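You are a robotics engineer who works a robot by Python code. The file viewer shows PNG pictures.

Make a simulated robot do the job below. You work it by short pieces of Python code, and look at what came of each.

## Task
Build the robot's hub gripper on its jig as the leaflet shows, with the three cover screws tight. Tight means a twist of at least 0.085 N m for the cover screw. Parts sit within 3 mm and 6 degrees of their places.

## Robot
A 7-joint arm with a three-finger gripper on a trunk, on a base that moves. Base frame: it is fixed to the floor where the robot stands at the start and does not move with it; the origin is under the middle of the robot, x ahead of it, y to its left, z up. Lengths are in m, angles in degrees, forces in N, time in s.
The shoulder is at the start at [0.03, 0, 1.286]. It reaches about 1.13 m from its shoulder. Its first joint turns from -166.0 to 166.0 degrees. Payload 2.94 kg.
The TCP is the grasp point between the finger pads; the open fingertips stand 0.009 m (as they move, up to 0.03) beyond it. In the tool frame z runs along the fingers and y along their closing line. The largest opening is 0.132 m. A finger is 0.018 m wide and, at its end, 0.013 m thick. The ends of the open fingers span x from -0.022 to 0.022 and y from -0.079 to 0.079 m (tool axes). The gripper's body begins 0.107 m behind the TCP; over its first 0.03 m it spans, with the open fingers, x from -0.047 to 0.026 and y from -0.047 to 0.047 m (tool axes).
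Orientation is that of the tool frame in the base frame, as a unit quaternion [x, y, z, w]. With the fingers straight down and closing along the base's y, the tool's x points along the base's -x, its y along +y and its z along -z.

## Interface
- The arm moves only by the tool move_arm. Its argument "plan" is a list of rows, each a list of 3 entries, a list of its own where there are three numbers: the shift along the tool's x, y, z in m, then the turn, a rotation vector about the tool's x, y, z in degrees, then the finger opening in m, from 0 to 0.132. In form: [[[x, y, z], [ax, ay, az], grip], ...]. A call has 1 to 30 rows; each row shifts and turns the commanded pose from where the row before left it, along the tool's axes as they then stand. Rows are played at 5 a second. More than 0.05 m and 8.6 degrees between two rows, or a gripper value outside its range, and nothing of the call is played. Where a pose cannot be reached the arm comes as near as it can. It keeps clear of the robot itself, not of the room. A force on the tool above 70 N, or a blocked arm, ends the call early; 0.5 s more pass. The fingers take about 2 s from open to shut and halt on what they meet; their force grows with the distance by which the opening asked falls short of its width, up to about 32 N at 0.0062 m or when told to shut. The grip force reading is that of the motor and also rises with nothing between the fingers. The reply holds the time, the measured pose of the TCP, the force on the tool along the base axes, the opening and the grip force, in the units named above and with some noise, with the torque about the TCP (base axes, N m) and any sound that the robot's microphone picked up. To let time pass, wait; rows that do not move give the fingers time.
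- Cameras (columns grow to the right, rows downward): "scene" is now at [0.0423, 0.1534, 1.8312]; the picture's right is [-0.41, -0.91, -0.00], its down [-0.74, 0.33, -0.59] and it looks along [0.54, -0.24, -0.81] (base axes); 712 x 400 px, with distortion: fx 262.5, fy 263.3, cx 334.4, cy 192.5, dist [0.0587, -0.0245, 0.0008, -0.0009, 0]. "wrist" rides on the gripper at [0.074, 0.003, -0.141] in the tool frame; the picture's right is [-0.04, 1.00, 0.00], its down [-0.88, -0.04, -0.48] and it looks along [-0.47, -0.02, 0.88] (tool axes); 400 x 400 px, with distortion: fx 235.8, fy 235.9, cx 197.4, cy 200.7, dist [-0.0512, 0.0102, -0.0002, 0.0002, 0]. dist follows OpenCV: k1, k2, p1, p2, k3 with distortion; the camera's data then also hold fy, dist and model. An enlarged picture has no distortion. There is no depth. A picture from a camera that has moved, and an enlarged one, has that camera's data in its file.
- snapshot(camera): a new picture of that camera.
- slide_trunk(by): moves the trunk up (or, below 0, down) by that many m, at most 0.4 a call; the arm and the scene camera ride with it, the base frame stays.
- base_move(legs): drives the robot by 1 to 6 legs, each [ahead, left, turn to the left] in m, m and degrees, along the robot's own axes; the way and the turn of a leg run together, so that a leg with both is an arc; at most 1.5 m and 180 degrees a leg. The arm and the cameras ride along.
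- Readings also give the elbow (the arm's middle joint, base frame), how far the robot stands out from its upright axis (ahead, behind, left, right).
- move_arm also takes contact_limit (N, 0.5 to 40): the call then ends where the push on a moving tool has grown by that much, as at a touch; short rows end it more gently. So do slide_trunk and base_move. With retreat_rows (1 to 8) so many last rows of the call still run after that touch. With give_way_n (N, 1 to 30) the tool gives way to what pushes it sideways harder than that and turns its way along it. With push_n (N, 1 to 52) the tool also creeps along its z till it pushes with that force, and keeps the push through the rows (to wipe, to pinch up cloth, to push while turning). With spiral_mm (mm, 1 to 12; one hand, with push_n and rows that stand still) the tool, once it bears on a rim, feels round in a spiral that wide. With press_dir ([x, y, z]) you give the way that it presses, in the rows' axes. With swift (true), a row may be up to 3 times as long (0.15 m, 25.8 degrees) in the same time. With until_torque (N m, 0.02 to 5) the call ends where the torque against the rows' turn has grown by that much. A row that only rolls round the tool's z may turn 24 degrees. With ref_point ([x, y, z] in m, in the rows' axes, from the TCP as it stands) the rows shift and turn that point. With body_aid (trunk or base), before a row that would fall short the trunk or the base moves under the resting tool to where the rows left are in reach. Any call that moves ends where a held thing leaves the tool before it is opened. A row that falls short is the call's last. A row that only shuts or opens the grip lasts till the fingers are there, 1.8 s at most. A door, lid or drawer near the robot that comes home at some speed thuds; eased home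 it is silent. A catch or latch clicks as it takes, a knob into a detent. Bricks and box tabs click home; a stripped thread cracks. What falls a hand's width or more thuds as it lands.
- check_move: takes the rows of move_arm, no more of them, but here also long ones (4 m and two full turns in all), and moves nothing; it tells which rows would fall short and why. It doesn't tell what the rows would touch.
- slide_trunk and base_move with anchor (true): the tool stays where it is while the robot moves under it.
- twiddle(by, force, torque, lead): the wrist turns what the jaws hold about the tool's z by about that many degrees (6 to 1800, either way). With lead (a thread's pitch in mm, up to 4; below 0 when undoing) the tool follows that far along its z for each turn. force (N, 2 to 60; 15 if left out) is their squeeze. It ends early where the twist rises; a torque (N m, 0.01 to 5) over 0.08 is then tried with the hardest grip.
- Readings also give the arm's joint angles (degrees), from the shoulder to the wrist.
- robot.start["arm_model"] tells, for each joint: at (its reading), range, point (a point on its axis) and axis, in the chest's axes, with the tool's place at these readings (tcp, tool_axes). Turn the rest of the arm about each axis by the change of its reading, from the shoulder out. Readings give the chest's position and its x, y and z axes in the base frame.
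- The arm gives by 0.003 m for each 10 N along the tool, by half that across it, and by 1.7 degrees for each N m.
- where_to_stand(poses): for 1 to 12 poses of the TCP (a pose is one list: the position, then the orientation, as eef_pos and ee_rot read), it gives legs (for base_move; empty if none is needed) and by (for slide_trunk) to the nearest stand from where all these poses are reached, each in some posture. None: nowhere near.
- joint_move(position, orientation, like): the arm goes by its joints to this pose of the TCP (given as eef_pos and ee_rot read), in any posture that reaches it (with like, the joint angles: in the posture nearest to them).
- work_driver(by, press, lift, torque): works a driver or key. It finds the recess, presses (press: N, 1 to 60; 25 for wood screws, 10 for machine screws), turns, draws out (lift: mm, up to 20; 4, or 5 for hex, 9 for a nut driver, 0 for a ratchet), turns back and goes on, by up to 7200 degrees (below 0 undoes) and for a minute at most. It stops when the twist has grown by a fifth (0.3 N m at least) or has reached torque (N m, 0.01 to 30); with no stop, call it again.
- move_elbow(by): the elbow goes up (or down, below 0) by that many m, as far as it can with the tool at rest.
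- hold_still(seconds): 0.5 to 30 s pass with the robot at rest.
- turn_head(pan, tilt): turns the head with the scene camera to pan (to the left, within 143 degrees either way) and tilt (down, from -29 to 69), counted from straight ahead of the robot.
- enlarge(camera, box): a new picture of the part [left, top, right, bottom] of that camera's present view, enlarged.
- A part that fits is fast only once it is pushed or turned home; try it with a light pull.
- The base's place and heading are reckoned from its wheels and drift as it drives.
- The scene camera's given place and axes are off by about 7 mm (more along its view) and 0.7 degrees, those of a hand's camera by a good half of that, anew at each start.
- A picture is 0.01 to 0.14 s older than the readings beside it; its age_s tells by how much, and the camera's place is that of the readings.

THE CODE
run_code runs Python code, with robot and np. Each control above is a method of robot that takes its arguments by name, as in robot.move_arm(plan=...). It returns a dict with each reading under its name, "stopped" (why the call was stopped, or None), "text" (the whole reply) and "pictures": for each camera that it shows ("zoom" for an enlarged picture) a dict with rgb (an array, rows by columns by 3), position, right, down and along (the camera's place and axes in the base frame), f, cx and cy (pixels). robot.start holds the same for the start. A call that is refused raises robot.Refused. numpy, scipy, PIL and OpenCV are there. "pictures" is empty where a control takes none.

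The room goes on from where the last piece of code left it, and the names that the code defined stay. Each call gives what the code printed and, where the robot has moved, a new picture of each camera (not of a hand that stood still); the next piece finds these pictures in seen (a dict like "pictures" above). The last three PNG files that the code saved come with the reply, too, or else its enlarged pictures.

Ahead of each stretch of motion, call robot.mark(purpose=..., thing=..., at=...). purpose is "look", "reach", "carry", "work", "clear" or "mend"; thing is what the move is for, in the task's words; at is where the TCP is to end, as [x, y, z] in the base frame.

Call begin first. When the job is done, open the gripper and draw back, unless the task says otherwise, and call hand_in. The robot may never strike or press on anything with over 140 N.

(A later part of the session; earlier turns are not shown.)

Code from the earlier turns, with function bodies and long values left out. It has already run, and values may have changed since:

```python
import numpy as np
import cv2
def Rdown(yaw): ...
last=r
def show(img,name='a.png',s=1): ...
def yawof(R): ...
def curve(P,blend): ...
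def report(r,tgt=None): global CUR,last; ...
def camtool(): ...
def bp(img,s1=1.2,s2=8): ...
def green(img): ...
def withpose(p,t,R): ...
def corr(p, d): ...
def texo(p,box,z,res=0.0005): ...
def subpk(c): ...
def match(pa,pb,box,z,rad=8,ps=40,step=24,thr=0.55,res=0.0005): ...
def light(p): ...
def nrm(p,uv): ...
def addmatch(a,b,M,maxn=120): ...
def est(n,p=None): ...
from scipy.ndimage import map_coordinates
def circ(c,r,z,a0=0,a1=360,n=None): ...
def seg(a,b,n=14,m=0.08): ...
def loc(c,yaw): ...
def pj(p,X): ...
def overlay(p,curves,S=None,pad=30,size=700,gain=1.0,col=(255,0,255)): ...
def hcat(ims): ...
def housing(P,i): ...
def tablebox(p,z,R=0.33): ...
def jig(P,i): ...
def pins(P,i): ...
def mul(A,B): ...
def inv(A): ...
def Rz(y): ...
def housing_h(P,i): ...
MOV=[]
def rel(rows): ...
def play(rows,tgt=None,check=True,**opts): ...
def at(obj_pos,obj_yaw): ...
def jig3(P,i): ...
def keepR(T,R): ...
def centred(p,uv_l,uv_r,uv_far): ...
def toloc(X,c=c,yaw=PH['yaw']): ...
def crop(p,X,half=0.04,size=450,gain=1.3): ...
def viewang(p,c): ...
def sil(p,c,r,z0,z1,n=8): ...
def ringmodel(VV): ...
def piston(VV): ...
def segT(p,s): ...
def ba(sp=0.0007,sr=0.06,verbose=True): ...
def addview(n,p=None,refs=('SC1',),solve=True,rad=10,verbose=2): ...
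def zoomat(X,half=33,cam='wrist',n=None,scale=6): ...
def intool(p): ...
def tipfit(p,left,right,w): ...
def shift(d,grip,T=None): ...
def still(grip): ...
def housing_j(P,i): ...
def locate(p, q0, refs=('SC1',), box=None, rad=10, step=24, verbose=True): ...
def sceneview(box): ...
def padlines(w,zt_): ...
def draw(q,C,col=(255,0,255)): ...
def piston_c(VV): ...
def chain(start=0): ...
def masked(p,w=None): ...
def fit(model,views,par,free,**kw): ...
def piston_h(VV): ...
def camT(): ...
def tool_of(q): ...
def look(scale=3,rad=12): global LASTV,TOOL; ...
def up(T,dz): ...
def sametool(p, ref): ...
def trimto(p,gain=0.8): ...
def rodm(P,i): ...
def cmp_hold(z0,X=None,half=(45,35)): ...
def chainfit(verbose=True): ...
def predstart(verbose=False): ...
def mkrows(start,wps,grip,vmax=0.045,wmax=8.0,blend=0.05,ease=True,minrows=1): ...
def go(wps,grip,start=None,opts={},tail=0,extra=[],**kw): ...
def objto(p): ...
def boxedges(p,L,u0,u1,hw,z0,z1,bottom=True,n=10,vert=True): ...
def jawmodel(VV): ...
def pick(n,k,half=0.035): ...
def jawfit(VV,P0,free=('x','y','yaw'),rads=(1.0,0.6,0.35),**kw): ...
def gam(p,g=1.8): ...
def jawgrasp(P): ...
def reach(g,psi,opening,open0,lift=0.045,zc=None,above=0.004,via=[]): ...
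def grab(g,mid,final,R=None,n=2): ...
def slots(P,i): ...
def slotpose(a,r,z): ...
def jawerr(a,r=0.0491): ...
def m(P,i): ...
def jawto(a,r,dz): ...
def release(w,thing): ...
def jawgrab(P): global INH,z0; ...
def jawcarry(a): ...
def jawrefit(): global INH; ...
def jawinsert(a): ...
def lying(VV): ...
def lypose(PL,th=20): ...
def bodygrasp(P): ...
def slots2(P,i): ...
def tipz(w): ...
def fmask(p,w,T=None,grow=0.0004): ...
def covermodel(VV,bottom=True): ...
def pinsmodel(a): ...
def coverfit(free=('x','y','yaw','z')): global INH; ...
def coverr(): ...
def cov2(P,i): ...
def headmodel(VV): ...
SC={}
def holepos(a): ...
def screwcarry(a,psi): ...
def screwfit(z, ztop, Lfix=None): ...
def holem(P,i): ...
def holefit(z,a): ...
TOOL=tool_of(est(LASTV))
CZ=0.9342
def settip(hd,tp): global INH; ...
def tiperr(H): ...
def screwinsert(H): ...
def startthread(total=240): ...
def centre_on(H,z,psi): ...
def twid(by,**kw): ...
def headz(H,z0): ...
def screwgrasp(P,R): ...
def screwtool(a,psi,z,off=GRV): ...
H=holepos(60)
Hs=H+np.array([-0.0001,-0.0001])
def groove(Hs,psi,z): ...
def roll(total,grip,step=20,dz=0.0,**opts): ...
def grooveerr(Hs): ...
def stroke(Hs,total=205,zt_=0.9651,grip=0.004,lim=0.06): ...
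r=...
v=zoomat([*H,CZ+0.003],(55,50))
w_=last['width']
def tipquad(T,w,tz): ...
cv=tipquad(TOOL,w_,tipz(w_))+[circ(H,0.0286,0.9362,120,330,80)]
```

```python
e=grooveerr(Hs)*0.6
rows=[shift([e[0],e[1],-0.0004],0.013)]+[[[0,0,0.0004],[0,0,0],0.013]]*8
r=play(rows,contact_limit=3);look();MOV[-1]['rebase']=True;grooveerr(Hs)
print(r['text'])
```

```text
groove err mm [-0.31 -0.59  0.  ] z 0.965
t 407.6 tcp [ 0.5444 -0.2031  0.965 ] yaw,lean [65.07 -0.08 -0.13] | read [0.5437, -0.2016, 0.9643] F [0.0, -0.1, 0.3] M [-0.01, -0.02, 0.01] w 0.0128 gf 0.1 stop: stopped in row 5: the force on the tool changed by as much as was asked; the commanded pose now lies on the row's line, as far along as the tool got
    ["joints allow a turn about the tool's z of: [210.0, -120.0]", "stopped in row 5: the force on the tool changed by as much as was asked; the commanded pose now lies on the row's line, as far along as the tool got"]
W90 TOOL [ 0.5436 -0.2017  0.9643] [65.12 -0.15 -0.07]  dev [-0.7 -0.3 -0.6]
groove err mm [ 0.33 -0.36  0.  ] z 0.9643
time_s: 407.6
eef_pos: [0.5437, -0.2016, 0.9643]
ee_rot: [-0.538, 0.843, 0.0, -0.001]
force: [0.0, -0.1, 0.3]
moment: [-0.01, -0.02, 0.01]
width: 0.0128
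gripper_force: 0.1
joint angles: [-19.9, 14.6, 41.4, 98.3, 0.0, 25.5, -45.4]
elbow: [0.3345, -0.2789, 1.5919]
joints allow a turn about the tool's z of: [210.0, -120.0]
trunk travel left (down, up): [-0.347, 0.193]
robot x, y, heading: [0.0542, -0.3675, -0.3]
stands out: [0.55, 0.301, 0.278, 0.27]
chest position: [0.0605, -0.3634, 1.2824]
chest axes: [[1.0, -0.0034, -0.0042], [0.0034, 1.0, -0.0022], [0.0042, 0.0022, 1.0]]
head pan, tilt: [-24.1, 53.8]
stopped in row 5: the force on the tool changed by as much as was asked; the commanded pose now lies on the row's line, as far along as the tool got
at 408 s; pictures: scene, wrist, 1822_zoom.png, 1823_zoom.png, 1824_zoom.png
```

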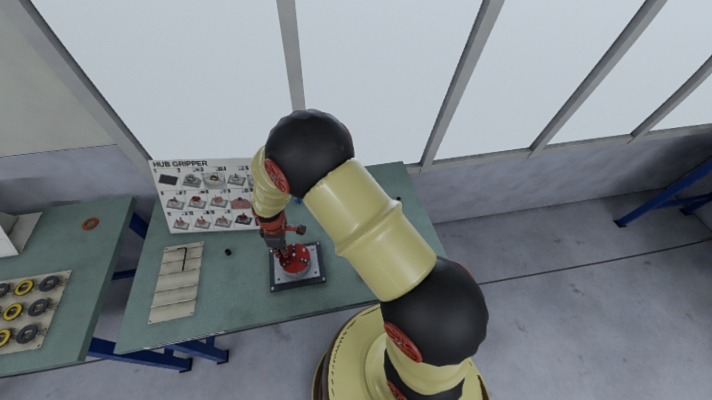

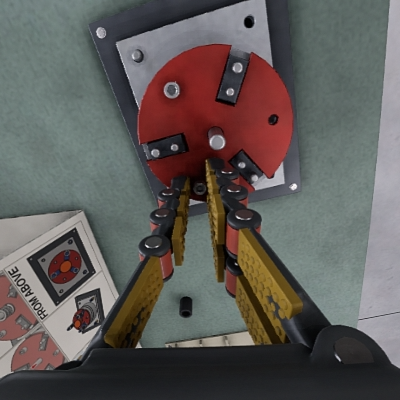

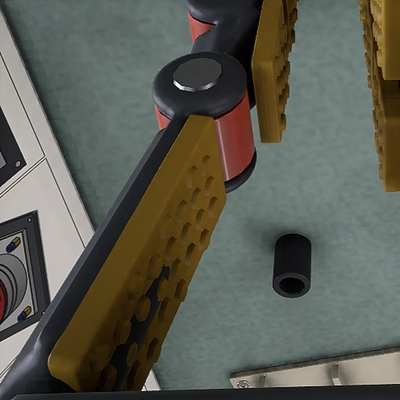

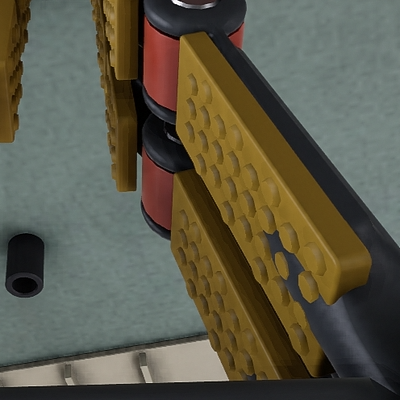

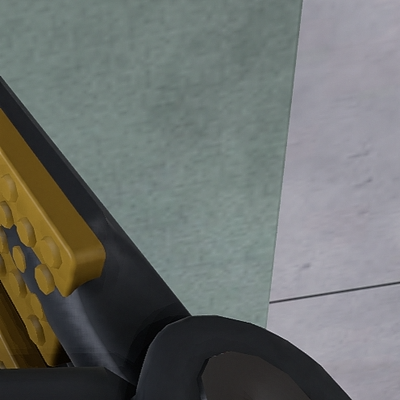

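```python
def stroke(Hs,total=205,zt_=0.9636,grip=0.0,lim=0.07,step=14):
    e=grooveerr(Hs)*0.75;e[2]=(zt_-TOOL[0][2])
    pre=[still(0.0085),shift(e,0.0085),still(grip)]
    r=roll(total,grip,pre=pre,until_torque=lim,step=step);look();grooveerr(Hs);return r
def back(total=205):
    r=roll(-total,0.013,pre=[[[0,0,-0.0014],[0,0,0],0.013],still(0.013)],step=23);look();grooveerr(Hs);return r
r=stroke(Hs)
print(r['moment'],r['force'])
z=zoomat([*H,CZ+0.006],(25,25));show(gam(z,1.6)['rgb'],'a.png',2.5)
```

```text
groove err mm [ 0.33 -0.36  0.  ] z 0.9643
t 411.1 tcp [ 0.5426 -0.2036  0.9644] yaw,lean [-1.02  0.14 -0.56] | read [0.5415, -0.2036, 0.9632] F [2.8, -0.6, -0.3] M [-0.08, -0.03, -0.08] w 0.0047 gf 30.5 stop: stopped in row 10: the torque grew by the amount asked; the commanded pose is now the measured one
    ["joints allow a turn about the tool's z of: [150.0, -190.0]", 'stopped in row 10: the torque grew by the amount asked; the commanded pose is now the measured one']
W91 TOOL [ 0.5424 -0.2026  0.9635] [-1.03  0.1  -0.59]  dev [ 0.2  0.6 -0.7]
groove err mm [-0.1  -0.13  0.  ] z 0.9635
[-0.08, -0.03, -0.08] [2.8, -0.6, -0.3]
at 411 s; pictures: scene, wrist, a.png
```

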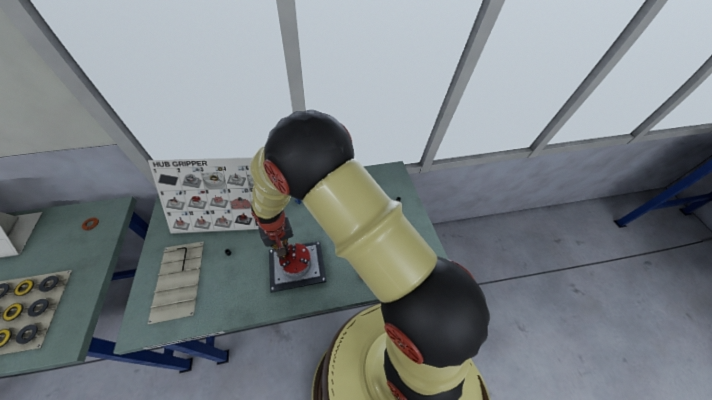

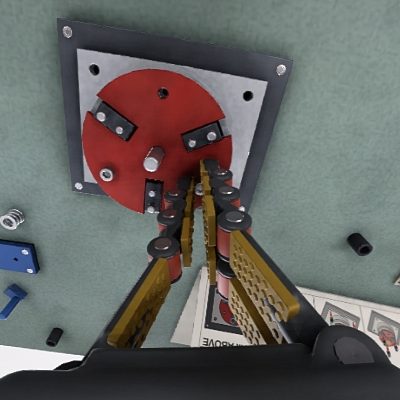

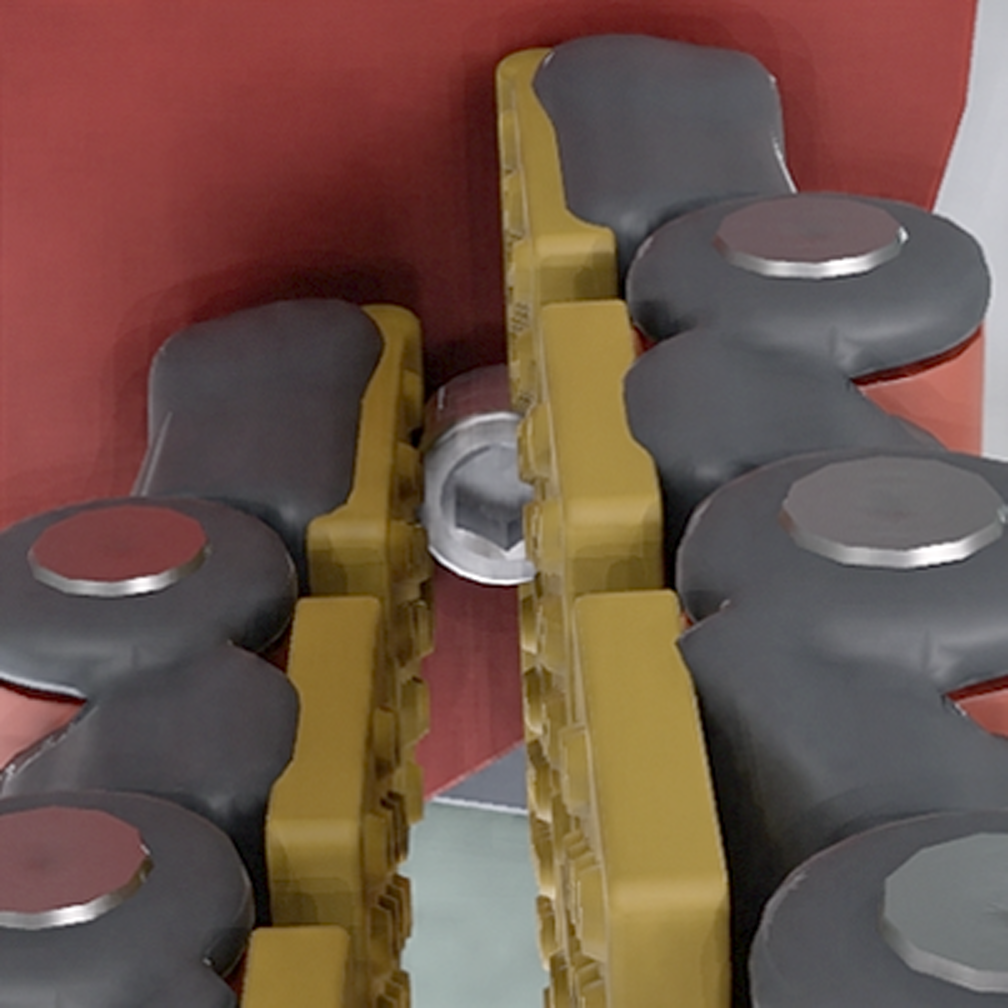

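```python
def hexang(z,Hs,ztop,th0=None):
    zm=dict(z);zm['mask']=fmask(z,last['width']+0.0008,grow=0.0001)
    g=cv2.GaussianBlur(cv2.cvtColor(z['rgb'],cv2.COLOR_RGB2GRAY).astype(np.float32),(0,0),0.8)
    best=[]
    # centre from the head outline
    va=viewang(z,Hs)
    for th in np.arange(0,60,1.0):
        sc=[]
        for dx in np.arange(-0.0006,0.00061,0.0002):
            for dy in np.arange(-0.0006,0.00061,0.0002):
                a=np.radians(th+60*np.arange(6));n=np.c_[np.cos(a),np.sin(a)];t=np.c_[-n[:,1],n[:,0]]
                s=np.linspace(-0.0011,0.0011,7)
                P0=(Hs+[dx,dy])+n[:,None]*0.0025+t[:,None]*s[None,:,None]
                Pi=np.concatenate([P0-n[:,None]*0.0002,np.full((6,7,1),ztop-0.0003)],2).reshape(-1,3);Po=np.concatenate([P0+n[:,None]*0.0002,np.full((6,7,1),ztop-0.0003)],2).reshape(-1,3)
                ui,uo=pj(z,Pi),pj(z,Po);ok=zm['mask'][uo[:,1].astype(int),uo[:,0].astype(int)]==0
                d=map_coordinates(g,uo.T[::-1],order=1)-map_coordinates(g,ui.T[::-1],order=1)
                sc.append((np.abs((d*ok).reshape(6,7).sum(1))).sum())
        best.append(max(sc))
    return float(np.argmax(best)),np.round(max(best)/np.median(best),2)
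print('hex',hexang(z,Hs,CZ+0.007),'yaw',yawof(TOOL[1])[0])
r=roll(10,0.0,step=2.5,post=[still(0.0)]*3);look();print(r['moment'],r.get('mean force'))
z=zoomat([*H,CZ+0.006],(25,25));print('hex',hexang(z,Hs,CZ+0.007),'yaw',yawof(TOOL[1])[0]);show(gam(z,1.6)['rgb'],'a.png',2.5)
```

```text
hex (32.0, np.float32(1.37)) yaw -1.0310040252301826
t 412.5 tcp [ 0.5439 -0.2025  0.963 ] yaw,lean [-10.34   0.19  -0.75] | read [0.5413, -0.2035, 0.9633] F [1.5, -1.9, 1.8] M [-0.05, 0.01, 0.08] w 0.0052 gf 30.8 stop: None
    ['mean force: [1.85, -1.53, 1.86]', "joints allow a turn about the tool's z of: [140.0, -200.0]"]
W92 TOOL [ 0.5421 -0.2025  0.9637] [-10.43   0.23  -0.76]  dev [-1.4 -0.4  0.8]
[-0.05, 0.01, 0.08] [1.85, -1.53, 1.86]
hex (20.0, np.float32(1.09)) yaw -10.432835641389131
at 413 s; pictures: scene, wrist, a.png
```

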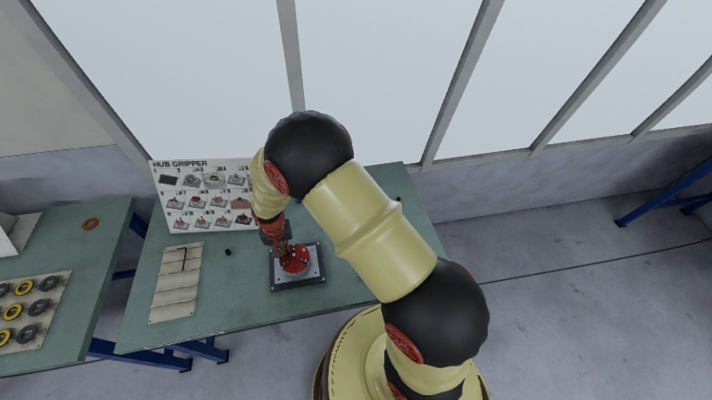

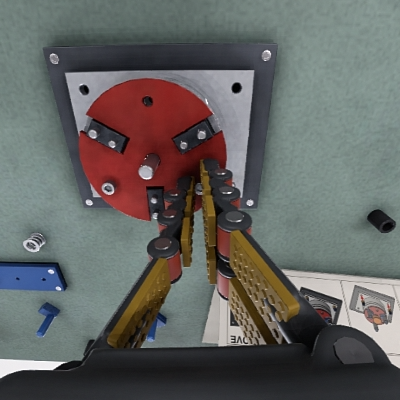

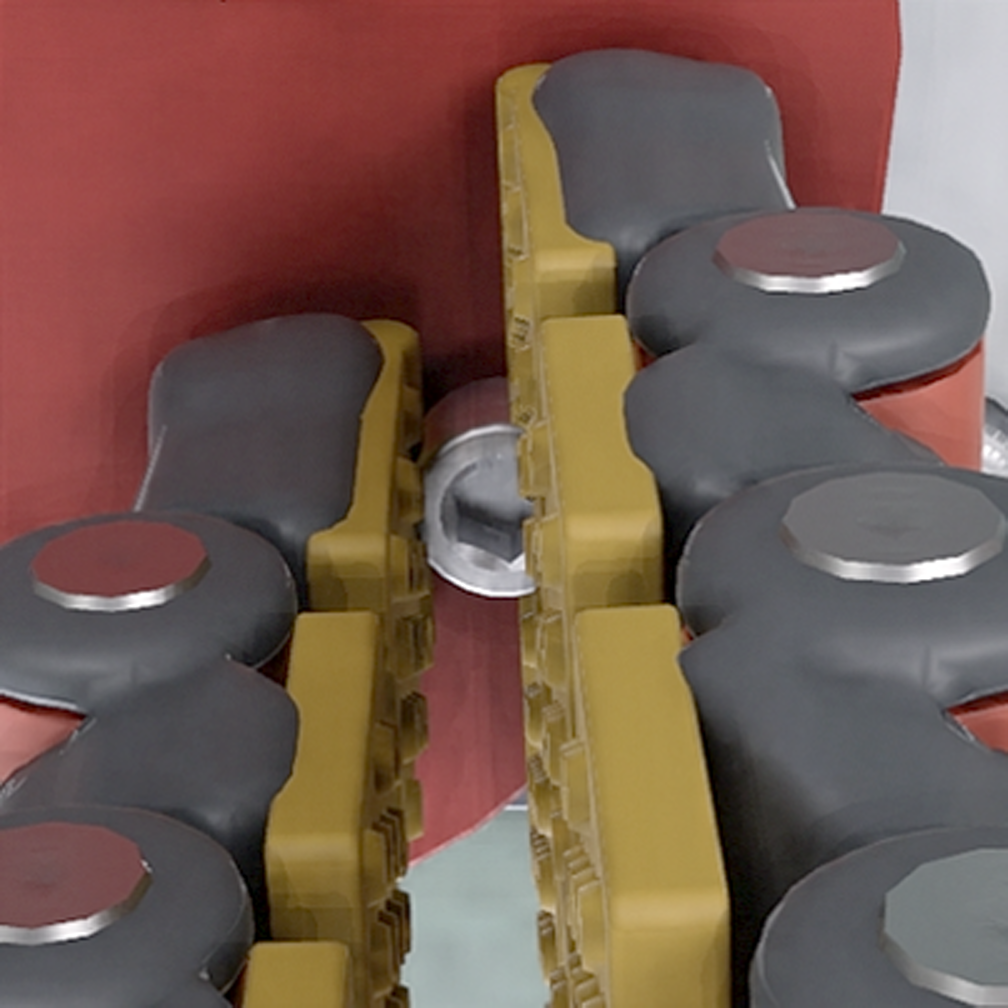

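```python
z_before=z
r=roll(27,0.0,step=3,until_torque=0.05);look();print(r['moment'],r.get('mean force'))
z=zoomat([*H,CZ+0.006],(25,25))
def hexview(z,Hs,ztop,half=0.007,n=420):
    xs=np.linspace(-half,half,n);X,Y=np.meshgrid(xs,-xs);Pq=np.c_[Hs[0]+X.ravel(),Hs[1]+Y.ravel(),np.full(n*n,ztop)]
    u=pj(z,Pq).astype(np.float32);im=cv2.remap(z['rgb'],u[:,0].reshape(n,n),u[:,1].reshape(n,n),cv2.INTER_CUBIC)
    return (255*(im/255.)**(1/1.5)).astype(np.uint8)
ims=[hexview(est(n_),Hs,CZ+0.007,n=300) for n_ in ['W84','W87','W89','W91']]
show(np.vstack([np.hstack(ims),np.hstack([hexview(z_before,Hs,CZ+0.007,n=600),hexview(z,Hs,CZ+0.007,n=600)])]),'a.png',1)
```

```text
t 413.4 tcp [ 0.5433 -0.2025  0.9636] yaw,lean [-11.74   0.36  -0.74] | read [0.5412, -0.2035, 0.9634] F [2.5, -2.2, -0.4] M [-0.1, 0.0, 0.06] w 0.0052 gf 31.3 stop: stopped in row 3: the torque grew by the amount asked; the commanded pose is now the measured one
    ["joints allow a turn about the tool's z of: [140.0, -200.0]", 'stopped in row 3: the torque grew by the amount asked; the commanded pose is now the measured one']
W93 TOOL [ 0.5421 -0.2025  0.9638] [-11.8    0.28  -0.73]  dev [-0.5 -0.4  0.4]
[-0.1, 0.0, 0.06] None
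at 413 s; pictures: scene, wrist, a.png
```

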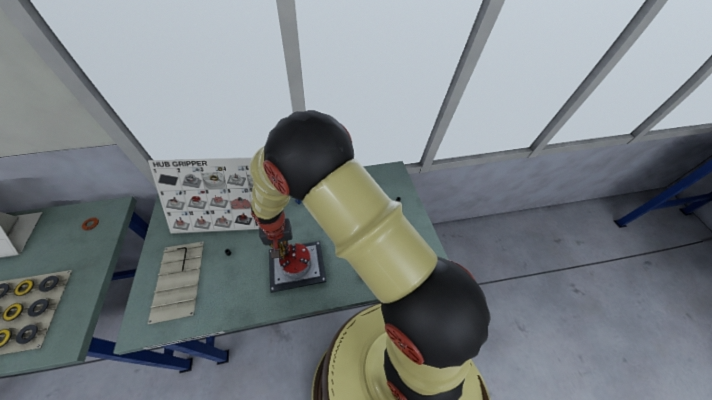

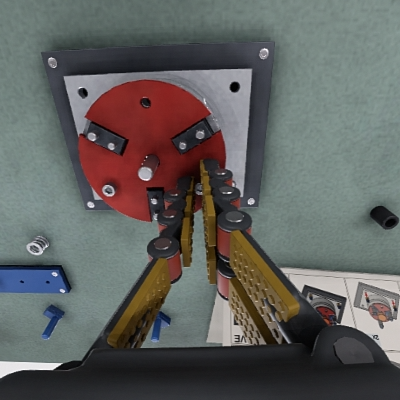

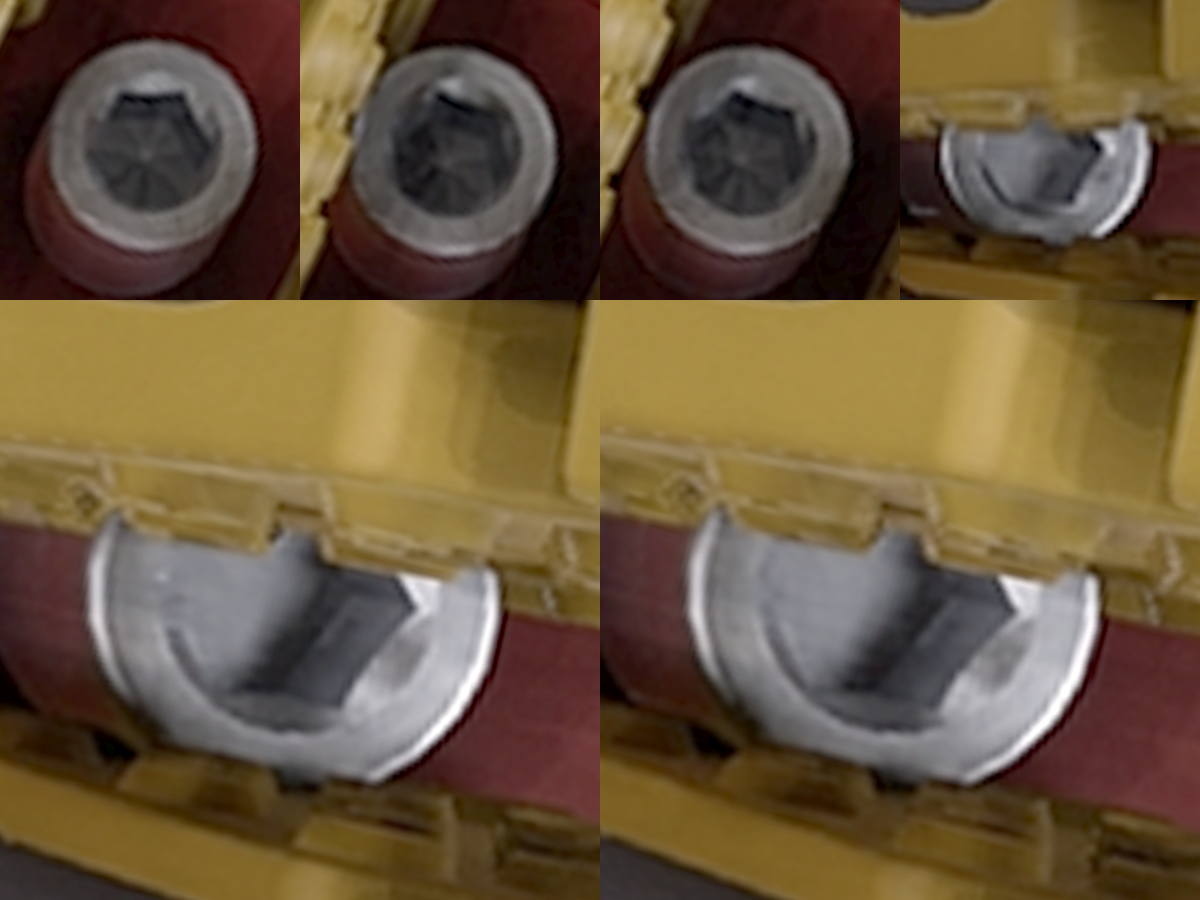

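```python
names=['W76','W77','W78','W80','W81','W82','W83','W84','W87','W89','W90','W91','W92','W93']
ims=[]
for n_ in names[:12]:
    ims.append(crop(est(n_),np.r_[holepos(300),CZ+0.004],0.011,250,1.4)['rgb'])
show(np.vstack([np.hstack(ims[i:i+4]) for i in (0,4,8)]),'a.png',1)
```

```text
at 413 s; pictures: a.png
```

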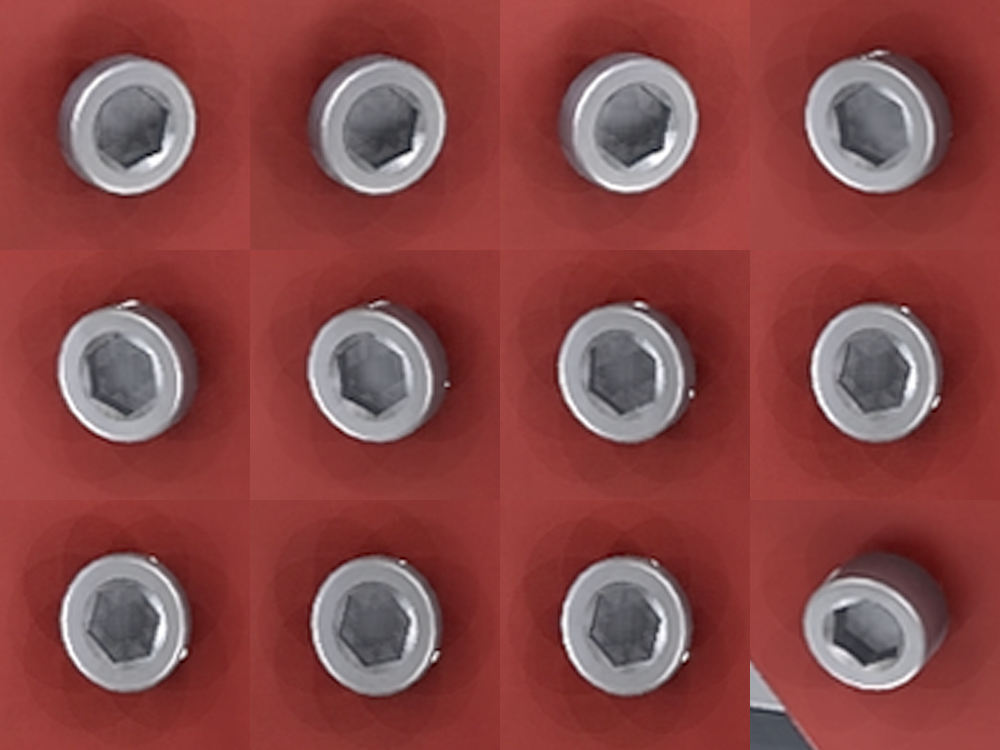

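```python
H1=holepos(300);H3=holepos(180)
nn=['W76','W78','W80','W81','W84','W89','W91','W93']
def sub(n_,X,half=0.012): return crop(est(n_),np.array(X),half,300,1.0)
VV=[sub(n_,[*H1,CZ+0.004]) for n_ in nn]
def hm(P,i):
    c=(P['x'],P['y']);a=viewang(VV[i],c)
    return [circ(c,P['R']-0.0002,P['z']-0.0002,a+100,a+260,20),circ(c,P['R']-0.0002,P['zb']+0.0002,a-60,a+60,14)]
P1=fit(hm,VV,dict(x=H1[0]-0.0002,y=H1[1],z=CZ+0.0068,zb=CZ+0.0005,R=0.005),['x','y','z','zb','R'],rads=(0.8,0.5,0.3),blur=1.5)
ims=[overlay(gam(VV[i],1.4),fit.curves(i),S=1.0,pad=400)[:,:] for i in range(0)]
VH=[sub(n_,[*H3,CZ]) for n_ in nn]
P3=fit(lambda P,i:[circ((P['x'],P['y']),P['R'],P['z'])],VH,dict(x=H3[0]-0.0003,y=H3[1],z=CZ,R=0.0037),['x','y','z','R'],rads=(0.4,0.3,0.2),blur=1.5)
def dots(v,C):
    im=gam(v,1.4)['rgb'].copy()
    for c in C:
        c=c[0] if isinstance(c,tuple) else c
        for u in pj(v,c): cv2.circle(im,(int(round(u[0])),int(round(u[1]))),1,(0,255,0),-1)
    return im
show(np.vstack([np.hstack([dots(VV[i],hm(P1,i)) for i in (0,2,4,7)]),np.hstack([dots(VH[i],fit.curves(i)) for i in (0,2,4,7)])]),'a.png',1)
print('head top-cover',(P1['z']-P3['z'])*1e3,'gap',(P1['zb']-P3['z'])*1e3)
```

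```text
{'x': 0.52685, 'y': -0.27032, 'z': 0.94074, 'zb': 0.93426, 'R': 0.00497} n 254 / 272 med px 0.66
{'x': 0.47446, 'y': -0.22217, 'z': 0.93402, 'R': 0.00346} n 218 / 224 med px 1.05
head top-cover 6.724615167249537 gap 0.24780127861034895
at 413 s; pictures: a.png
```

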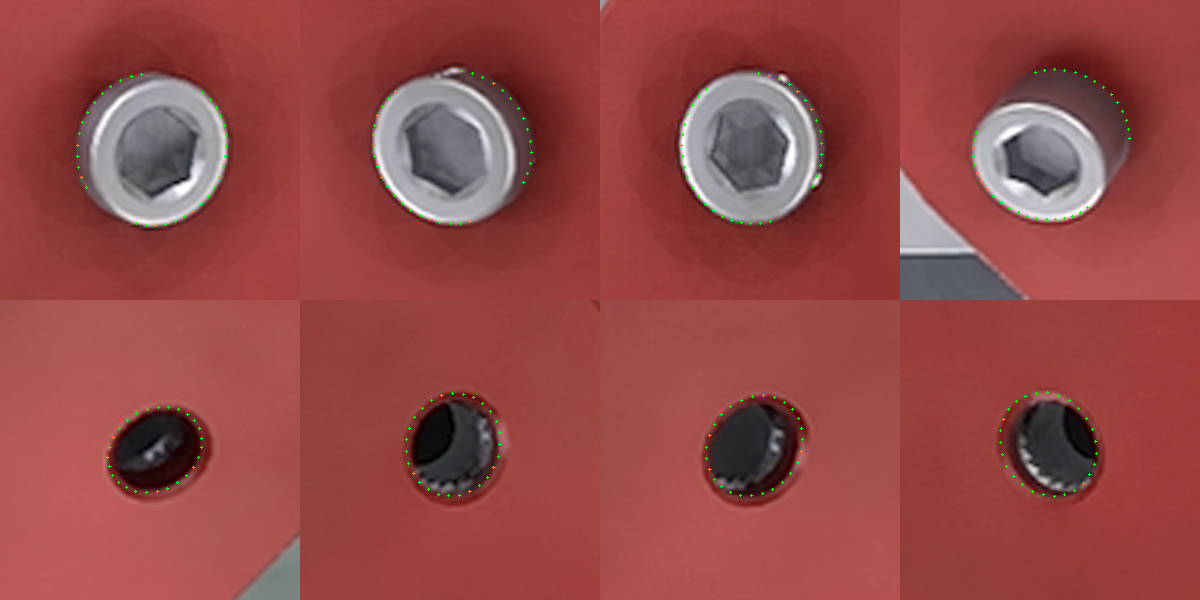

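```python
nn=['W86','W88','W87','W89','W90','W91','W92','W93'];ww=[0.0048,0.0047,0.0129,0.0128,0.0128,0.0047,0.0052,0.0052]
VV=[]
for n_,w_ in zip(nn,ww):
    v=sub(n_,[*H,CZ+0.004]);v['mask']=fmask(v,w_+0.0008,T=tool_of(est(n_)),grow=0.0001);VV.append(v)
P2=fit(hm,VV,dict(x=H[0]-0.0002,y=H[1],z=CZ+0.007,zb=CZ+0.0005,R=0.00497),['x','y','z','zb'],rads=(0.8,0.5,0.3),blur=1.5)
ims=[dots(VV[i],fit.curves(i)) for i in range(8)]
show(np.vstack([np.hstack(ims[:4]),np.hstack(ims[4:])]),'a.png',1)
print((np.array([P2['x'],P2['y']])-H)*1e3,(P2['z']-CZ)*1e3,(P2['zb']-CZ)*1e3)
```

```text
{'x': 0.54249, 'y': -0.20104, 'z': 0.94126, 'zb': 0.93466} n 134 / 177 med px 0.36
[-0.1691 -0.0196] 7.05506453408844 0.4634302304323823
at 413 s; pictures: a.png
```

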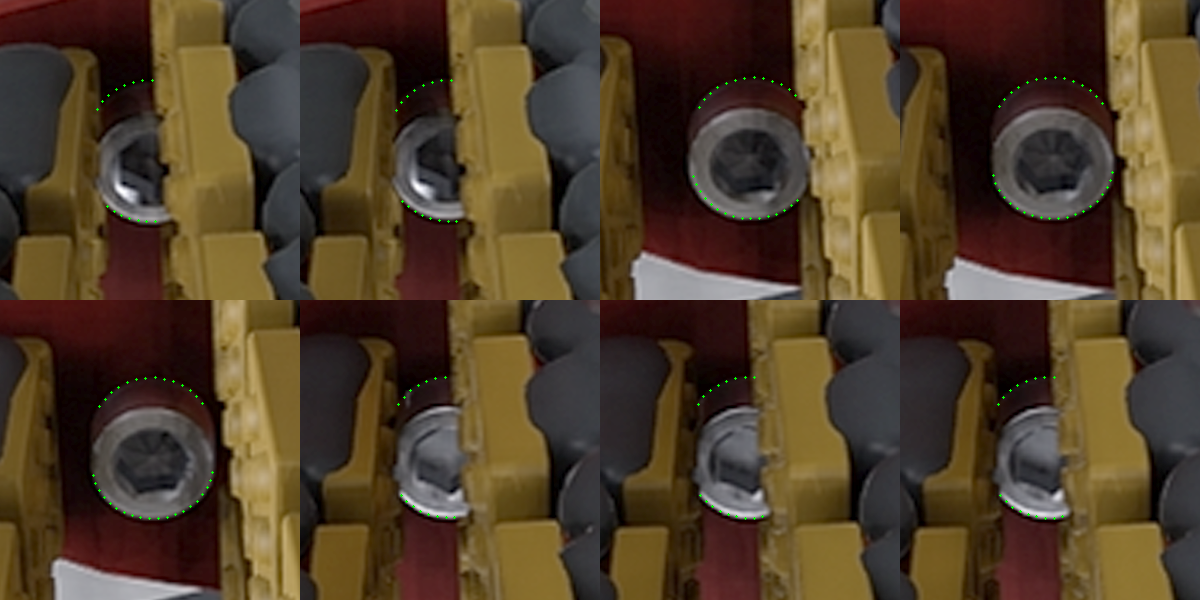

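```python
z_before=z
r=roll(24,0.0,step=3,until_torque=0.095);look();print(r['moment'],r.get('mean force'))
z=zoomat([*H,CZ+0.006],(25,25))
show(np.hstack([hexview(z_before,Hs,CZ+0.007,n=500),hexview(z,Hs,CZ+0.007,n=500)]),'a.png',1)
```

```text
t 414.2 tcp [ 0.5426 -0.2031  0.9639] yaw,lean [-12.64   0.48  -0.74] | read [0.5412, -0.2035, 0.9635] F [2.6, -2.6, -0.9] M [-0.06, -0.05, 0.02] w 0.0052 gf 30.6 stop: stopped in row 3: the torque grew by the amount asked; the commanded pose is now the measured one
    ["joints allow a turn about the tool's z of: [130.0, -200.0]", 'stopped in row 3: the torque grew by the amount asked; the commanded pose is now the measured one']
W94 TOOL [ 0.542  -0.2025  0.9639] [-12.69   0.42  -0.68]  dev [0.1 0.1 0.2]
[-0.06, -0.05, 0.02] None
at 414 s; pictures: scene, wrist, a.png
```

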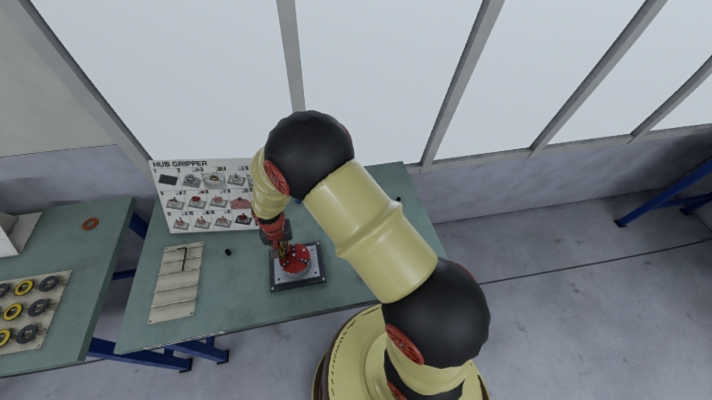

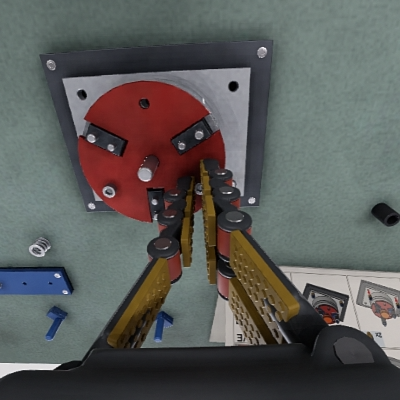

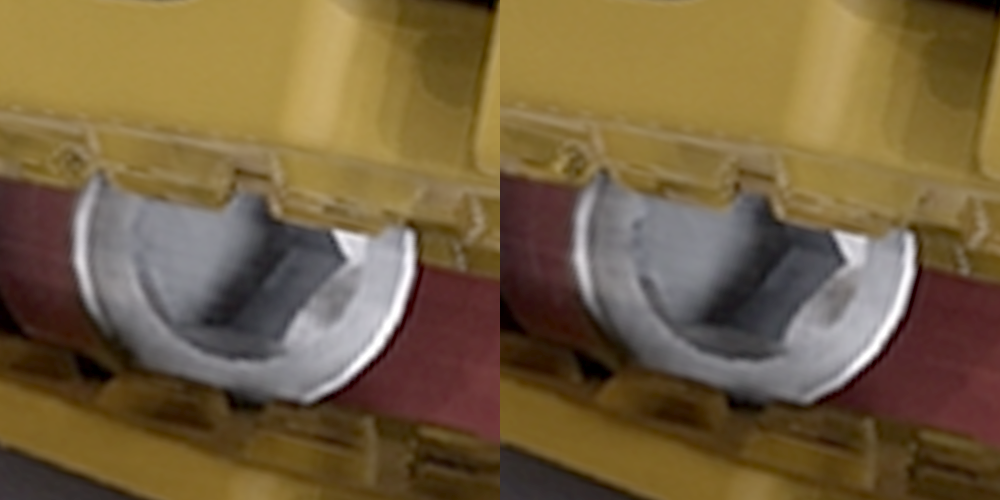

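```python
robot.mark(purpose='clear',thing='cover screw',at=(TOOL[0]+[0,0,0.04]).tolist())
MOV[-1]['rebase']=True
play([[[0,0,-0.0014],[0,0,0],0.014],still(0.014)])
P=SC[2];g=screwgrasp(P,Rdown(20))
robot.mark(purpose='reach',thing='cover screw',at=g.tolist())
reach(g,20,0.02,0.014,lift=0.055,above=0.005)
look()
z=zoomat([P['x'],P['y'],0.875],(25,25));zm=masked(z)
Ps=fit(headmodel([zm]),[zm],dict(P),['x','y'],rads=(2.0,1.2,0.6,0.3))
print((screwgrasp(Ps,TOOL[1])-TOOL[0])*1e3)
show(overlay(gam(z,1.5),fit.curves(0),S=2.5,pad=110),'a.png')
```

```text
t 415.1 tcp [ 0.5429 -0.2028  0.9652] yaw,lean [-12.65   0.45  -0.55] | read [0.5409, -0.203, 0.9648] F [0.5, -0.3, 0.1] M [-0.01, 0.0, 0.01] w 0.0137 gf 0.1 stop: None
    ["joints allow a turn about the tool's z of: [130.0, -200.0]"]
pred-now mm [-0.01  0.02  1.4 ] [-0.  0.  0.]
t 419.1 tcp [ 0.6524 -0.5421  0.9035] yaw,lean [20.11  0.07  0.2 ] | read [0.6515, -0.5399, 0.9032] F [-1.0, 0.1, -0.2] M [0.0, 0.02, 0.02] w 0.02 gf 0.1 stop: None
    ["joints allow a turn about the tool's z of: [210.0, -130.0]"]
W95 TOOL [ 0.6513 -0.5413  0.9033] [20.07  0.03  0.27] err mm [ 0.56 -0.75 -0.93] deg [ 0.27 -0.03  0.07] dev [-1.  -0.1 -0. ]
{'x': 0.65029, 'y': -0.53884} n 42 / 42 med px 0.22
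[-0.7151  0.859  -4.0729]
at 419 s; pictures: scene, wrist, a.png
```

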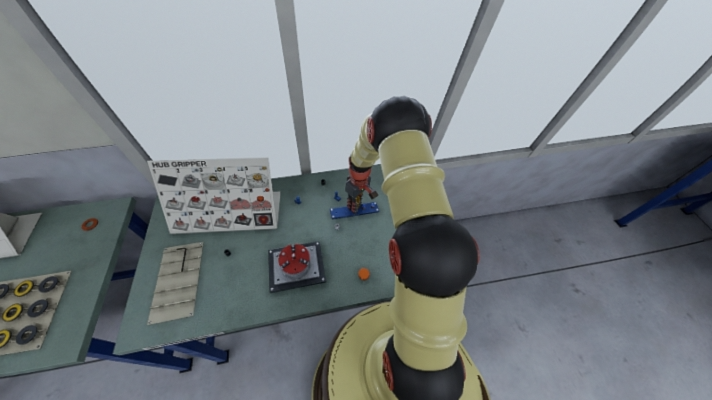

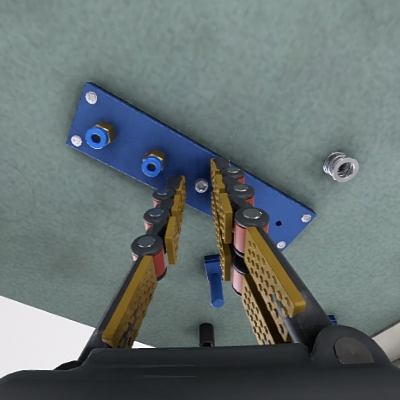

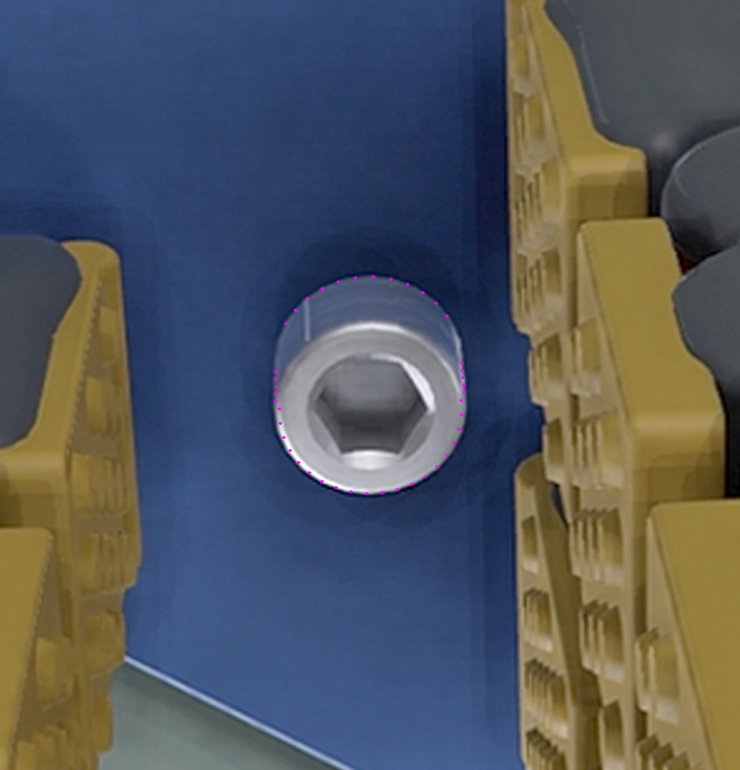

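```python
g=screwgrasp(Ps,TOOL[1])
grab(g,0.015,0.0)
look();ZG=TOOL[0][2]
print('screw in tool',np.round(mul(inv(TOOL),(np.array([Ps['x'],Ps['y'],Ps['z']]),Rz(0)))[0]*1e3,2))
H=holepos(180)
if 0.006<last['width']<0.008 and ZG<0.9:
    screwcarry(180,110)
    look()
    z=zoomat(mul(TOOL,(np.array([0,0.0017,0.031]),Rz(0)))[0],(28,28))
    hd,tp,C=screwfit(z,ZG-0.8777);settip(hd,tp);tiperr(H)
    zm=dict(z);zm['mask']=fmask(z,last['width']+0.0008,grow=0.0001);va=viewang(z,H)
    Ph=fit(lambda P,i:[circ((P['x'],P['y']),0.0033,CZ,va-70,va+70,24)],[zm],dict(x=H[0],y=H[1]),['x','y'],rads=(0.8,0.5,0.3))
    print((np.array([Ph['x'],Ph['y']])-H)*1e3)
    show(overlay(gam(z,1.5),C+fit.curves(0),S=2.5,pad=150),'a.png')
```

```text
pred-now mm [-0.18  0.51  0.09] [-0.13  0.01 -0.04]
t 420.8 tcp [ 0.652  -0.5401  0.8975] yaw,lean [20.03  0.2   0.04] | read [0.6504, -0.5394, 0.8979] F [0.2, -0.2, 0.9] M [-0.01, 0.03, 0.0] w 0.0061 gf 31.6 stop: None
    ["joints allow a turn about the tool's z of: [210.0, -130.0]"]
W96 TOOL [ 0.6507 -0.5399  0.8985] [20.04  0.21  0.14] err mm [ 0.08  0.56 -0.72] deg [ 0.01 -0.2   0.01] dev [-1.3 -0.9  1.1]
screw in tool [ 0.1   1.12 20.81]
pred-now mm [-0.01 -0.05  0.13] [-0.01  0.13 -0.01]
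t 426.3 tcp [ 0.4758 -0.2219  0.981 ] yaw,lean [109.97  -0.06  -0.06] | read [0.4755, -0.2211, 0.98] F [0.2, 0.0, 0.9] M [0.02, 0.02, -0.04] w 0.0061 gf 31.9 stop: None
    ["joints allow a turn about the tool's z of: [260.0, -80.0]"]
W97 TOOL [ 0.4757 -0.2216  0.9804] [109.94  -0.21  -0.12] err mm [-0.74  0.13  1.37] deg [-0.12  0.21 -0.06] dev [ 0.4 -1.9 -0.5]
{'x': 0.47397, 'y': -0.22202, 'L': 0.00892} n 48 / 48 med px 0.79
{'dx': 0.00034, 'dy': 0.00019} n 48 / 48 med px 0.23
head in tool [-0.24  1.71 20.78] tip in tool [-0.32  1.26 35.9 ]
tip off mm [-0.67  0.18  9.4 ]
{'x': 0.47498, 'y': -0.22214} n 19 / 19 med px 0.43
[ 0.1411 -0.052 ]
at 426 s; pictures: scene, wrist, a.png
```

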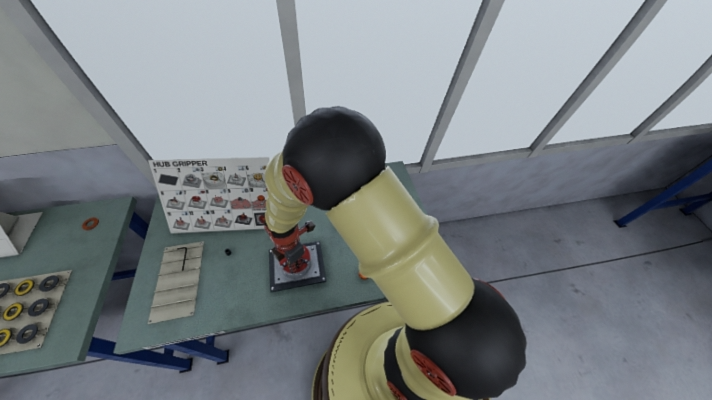

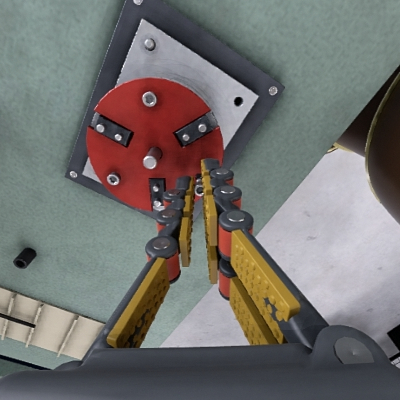

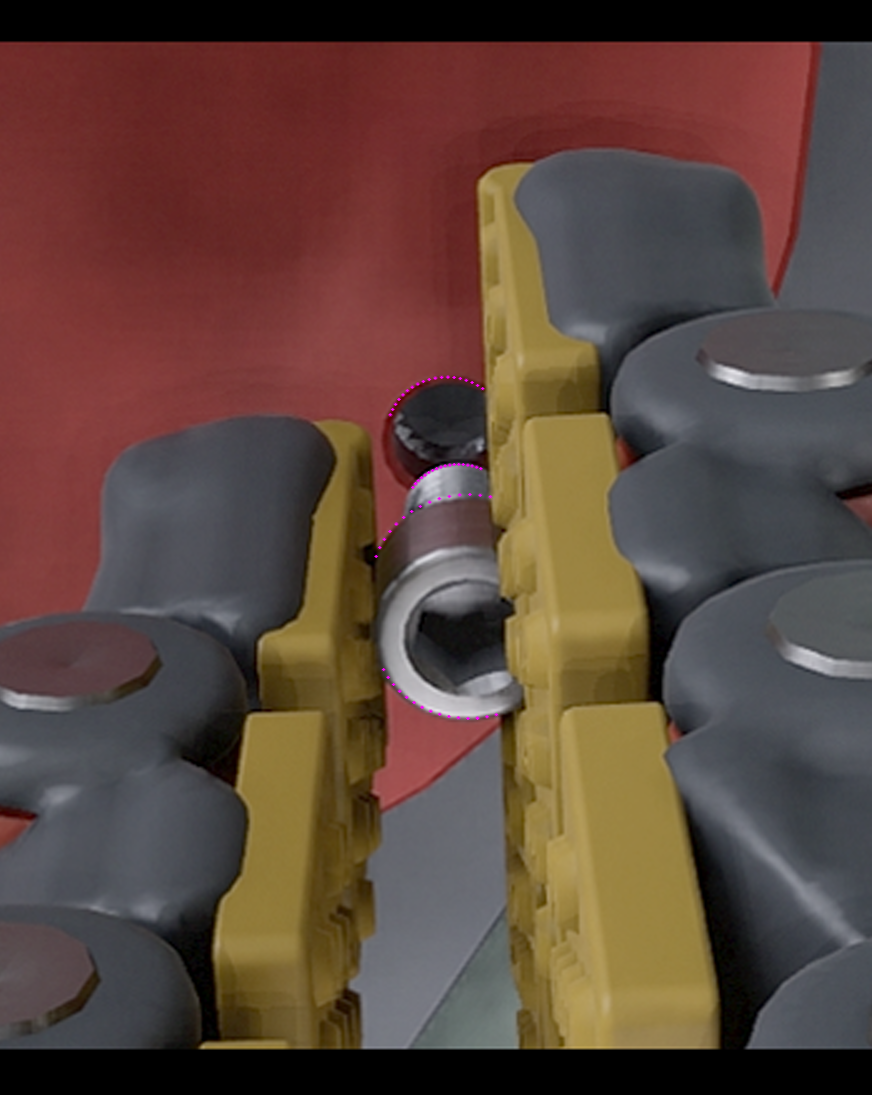

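```python
hd,tp,C=screwfit(z,ZG-0.8777,Lfix=0.0099);settip(hd,tp)
Ha=H+[-0.0001,0.0]
e=screwinsert(Ha)
z=zoomat([*H,CZ+0.008],(28,28));show(gam(z,1.5)['rgb'],'a.png',2.5)
```

```text
{'x': 0.47383, 'y': -0.222} n 45 / 48 med px 0.68
{'dx': 0.00034, 'dy': 0.00057} n 49 / 49 med px 0.22
head in tool [-0.31  1.83 20.78] tip in tool [-0.73  1.25 36.87]
tip off mm [-0.7   0.45  9.4 ]
pred-now mm [ 0.47 -0.08 -0.65] [ 0.09 -0.16  0.04]
t 427.6 tcp [ 0.4768 -0.2237  0.9735] yaw,lean [110.01  -0.12  -0.05] | read [0.4754, -0.2236, 0.9729] F [-0.3, -0.1, 0.1] M [0.0, -0.02, 0.01] w 0.0061 gf 31.9 stop: None
    ["joints allow a turn about the tool's z of: [260.0, -80.0]"]
W98 TOOL [ 0.4762 -0.2227  0.9733] [109.95  -0.25  -0.14] err mm [-0.23 -0.63  0.49] deg [-0.11  0.2  -0.04] dev [-0.2 -1.1 -0. ]
tip off mm [-0.25 -0.65  2.29]
pred-now mm [ 0.08  0.11 -0.13] [ 0.09 -0.16  0.03]
t 430.1 tcp [ 0.4767 -0.2228  0.9654] yaw,lean [109.93  -0.32   0.  ] | read [0.4768, -0.2224, 0.9651] F [-1.7, 0.7, -1.5] M [0.05, 0.07, 0.0] w 0.0061 gf 31.9 stop: stopped in row 10: the force on the tool changed by as much as was asked; the commanded pose now lies on the row's line, as far along as the tool got
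    ["joints allow a turn about the tool's z of: [260.0, -80.0]", "stopped in row 10: the force on the tool changed by as much as was asked; the commanded pose now lies on the row's line, as far along as the tool got"]
W99 TOOL [ 0.4763 -0.2221  0.9654] [109.93  -0.41  -0.07] err mm [-0.11 -0.07  1.63] deg [-0.02  0.32 -0.05] dev [ 0.  -1.4  0.2]
tip off mm [-0.22 -0.03 -5.56]
at 430 s; pictures: scene, wrist, a.png
```

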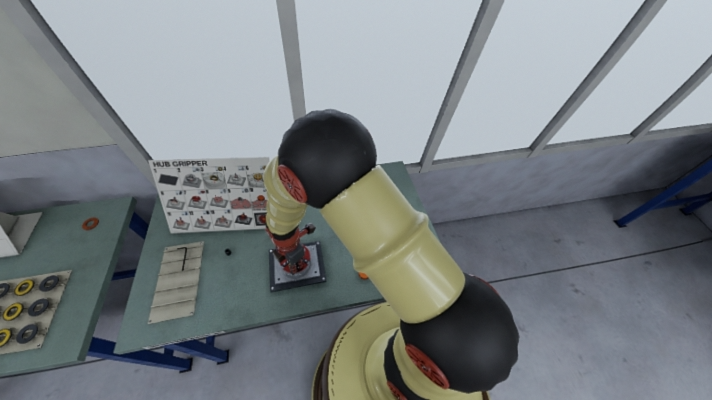

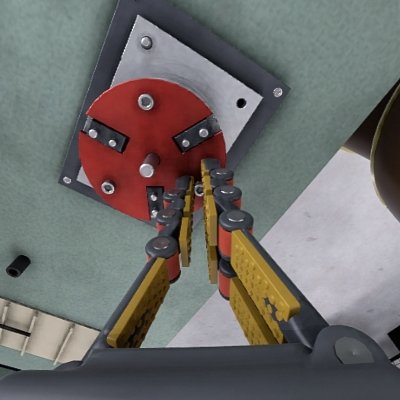

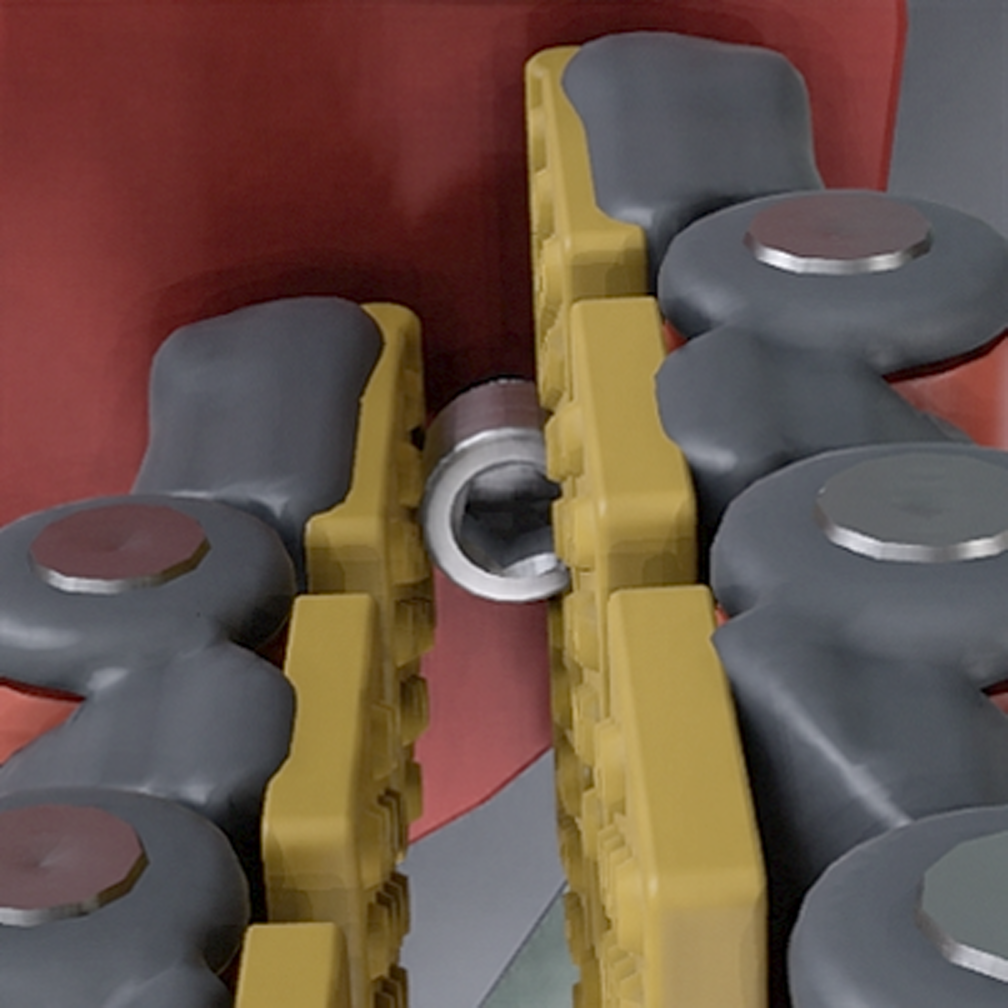

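```python
robot.mark(purpose='work',thing='cover screw',at=[float(H[0]),float(H[1]),0.9636])
Hs=H+np.array([-0.00015,-0.00005])
startthread();look();MOV[-1]['loaded']=True;grooveerr(Hs)
hz1,z=headz(H,CZ+0.0100)
print(last['joint angles'])
```

```text
t 433.6 tcp [ 0.4756 -0.2213  0.9642] yaw,lean [-130.18   -0.07    0.21] | read [0.4739, -0.2219, 0.9646] F [-2.7, 1.3, 4.7] M [-0.08, 0.03, 0.0] w 0.0061 gf 31.6 stop: None
    ["joints allow a turn about the tool's z of: [20.0, -320.0]"]
W100 TOOL [ 0.4736 -0.2214  0.9647] [-130.17   -0.06    0.16]  dev [-0.2 -1.5  0.6]
groove err mm [-0.04  0.56  0.  ] z 0.9647
{'s': -0.00044, 'z': 0.94524} n 11 / 11 med px 0.44
head top above cover mm 11.04
[-20.3, 7.1, 45.1, 107.8, 0.8, 19.8, 149.6]
at 434 s; pictures: scene, wrist, a.png
```

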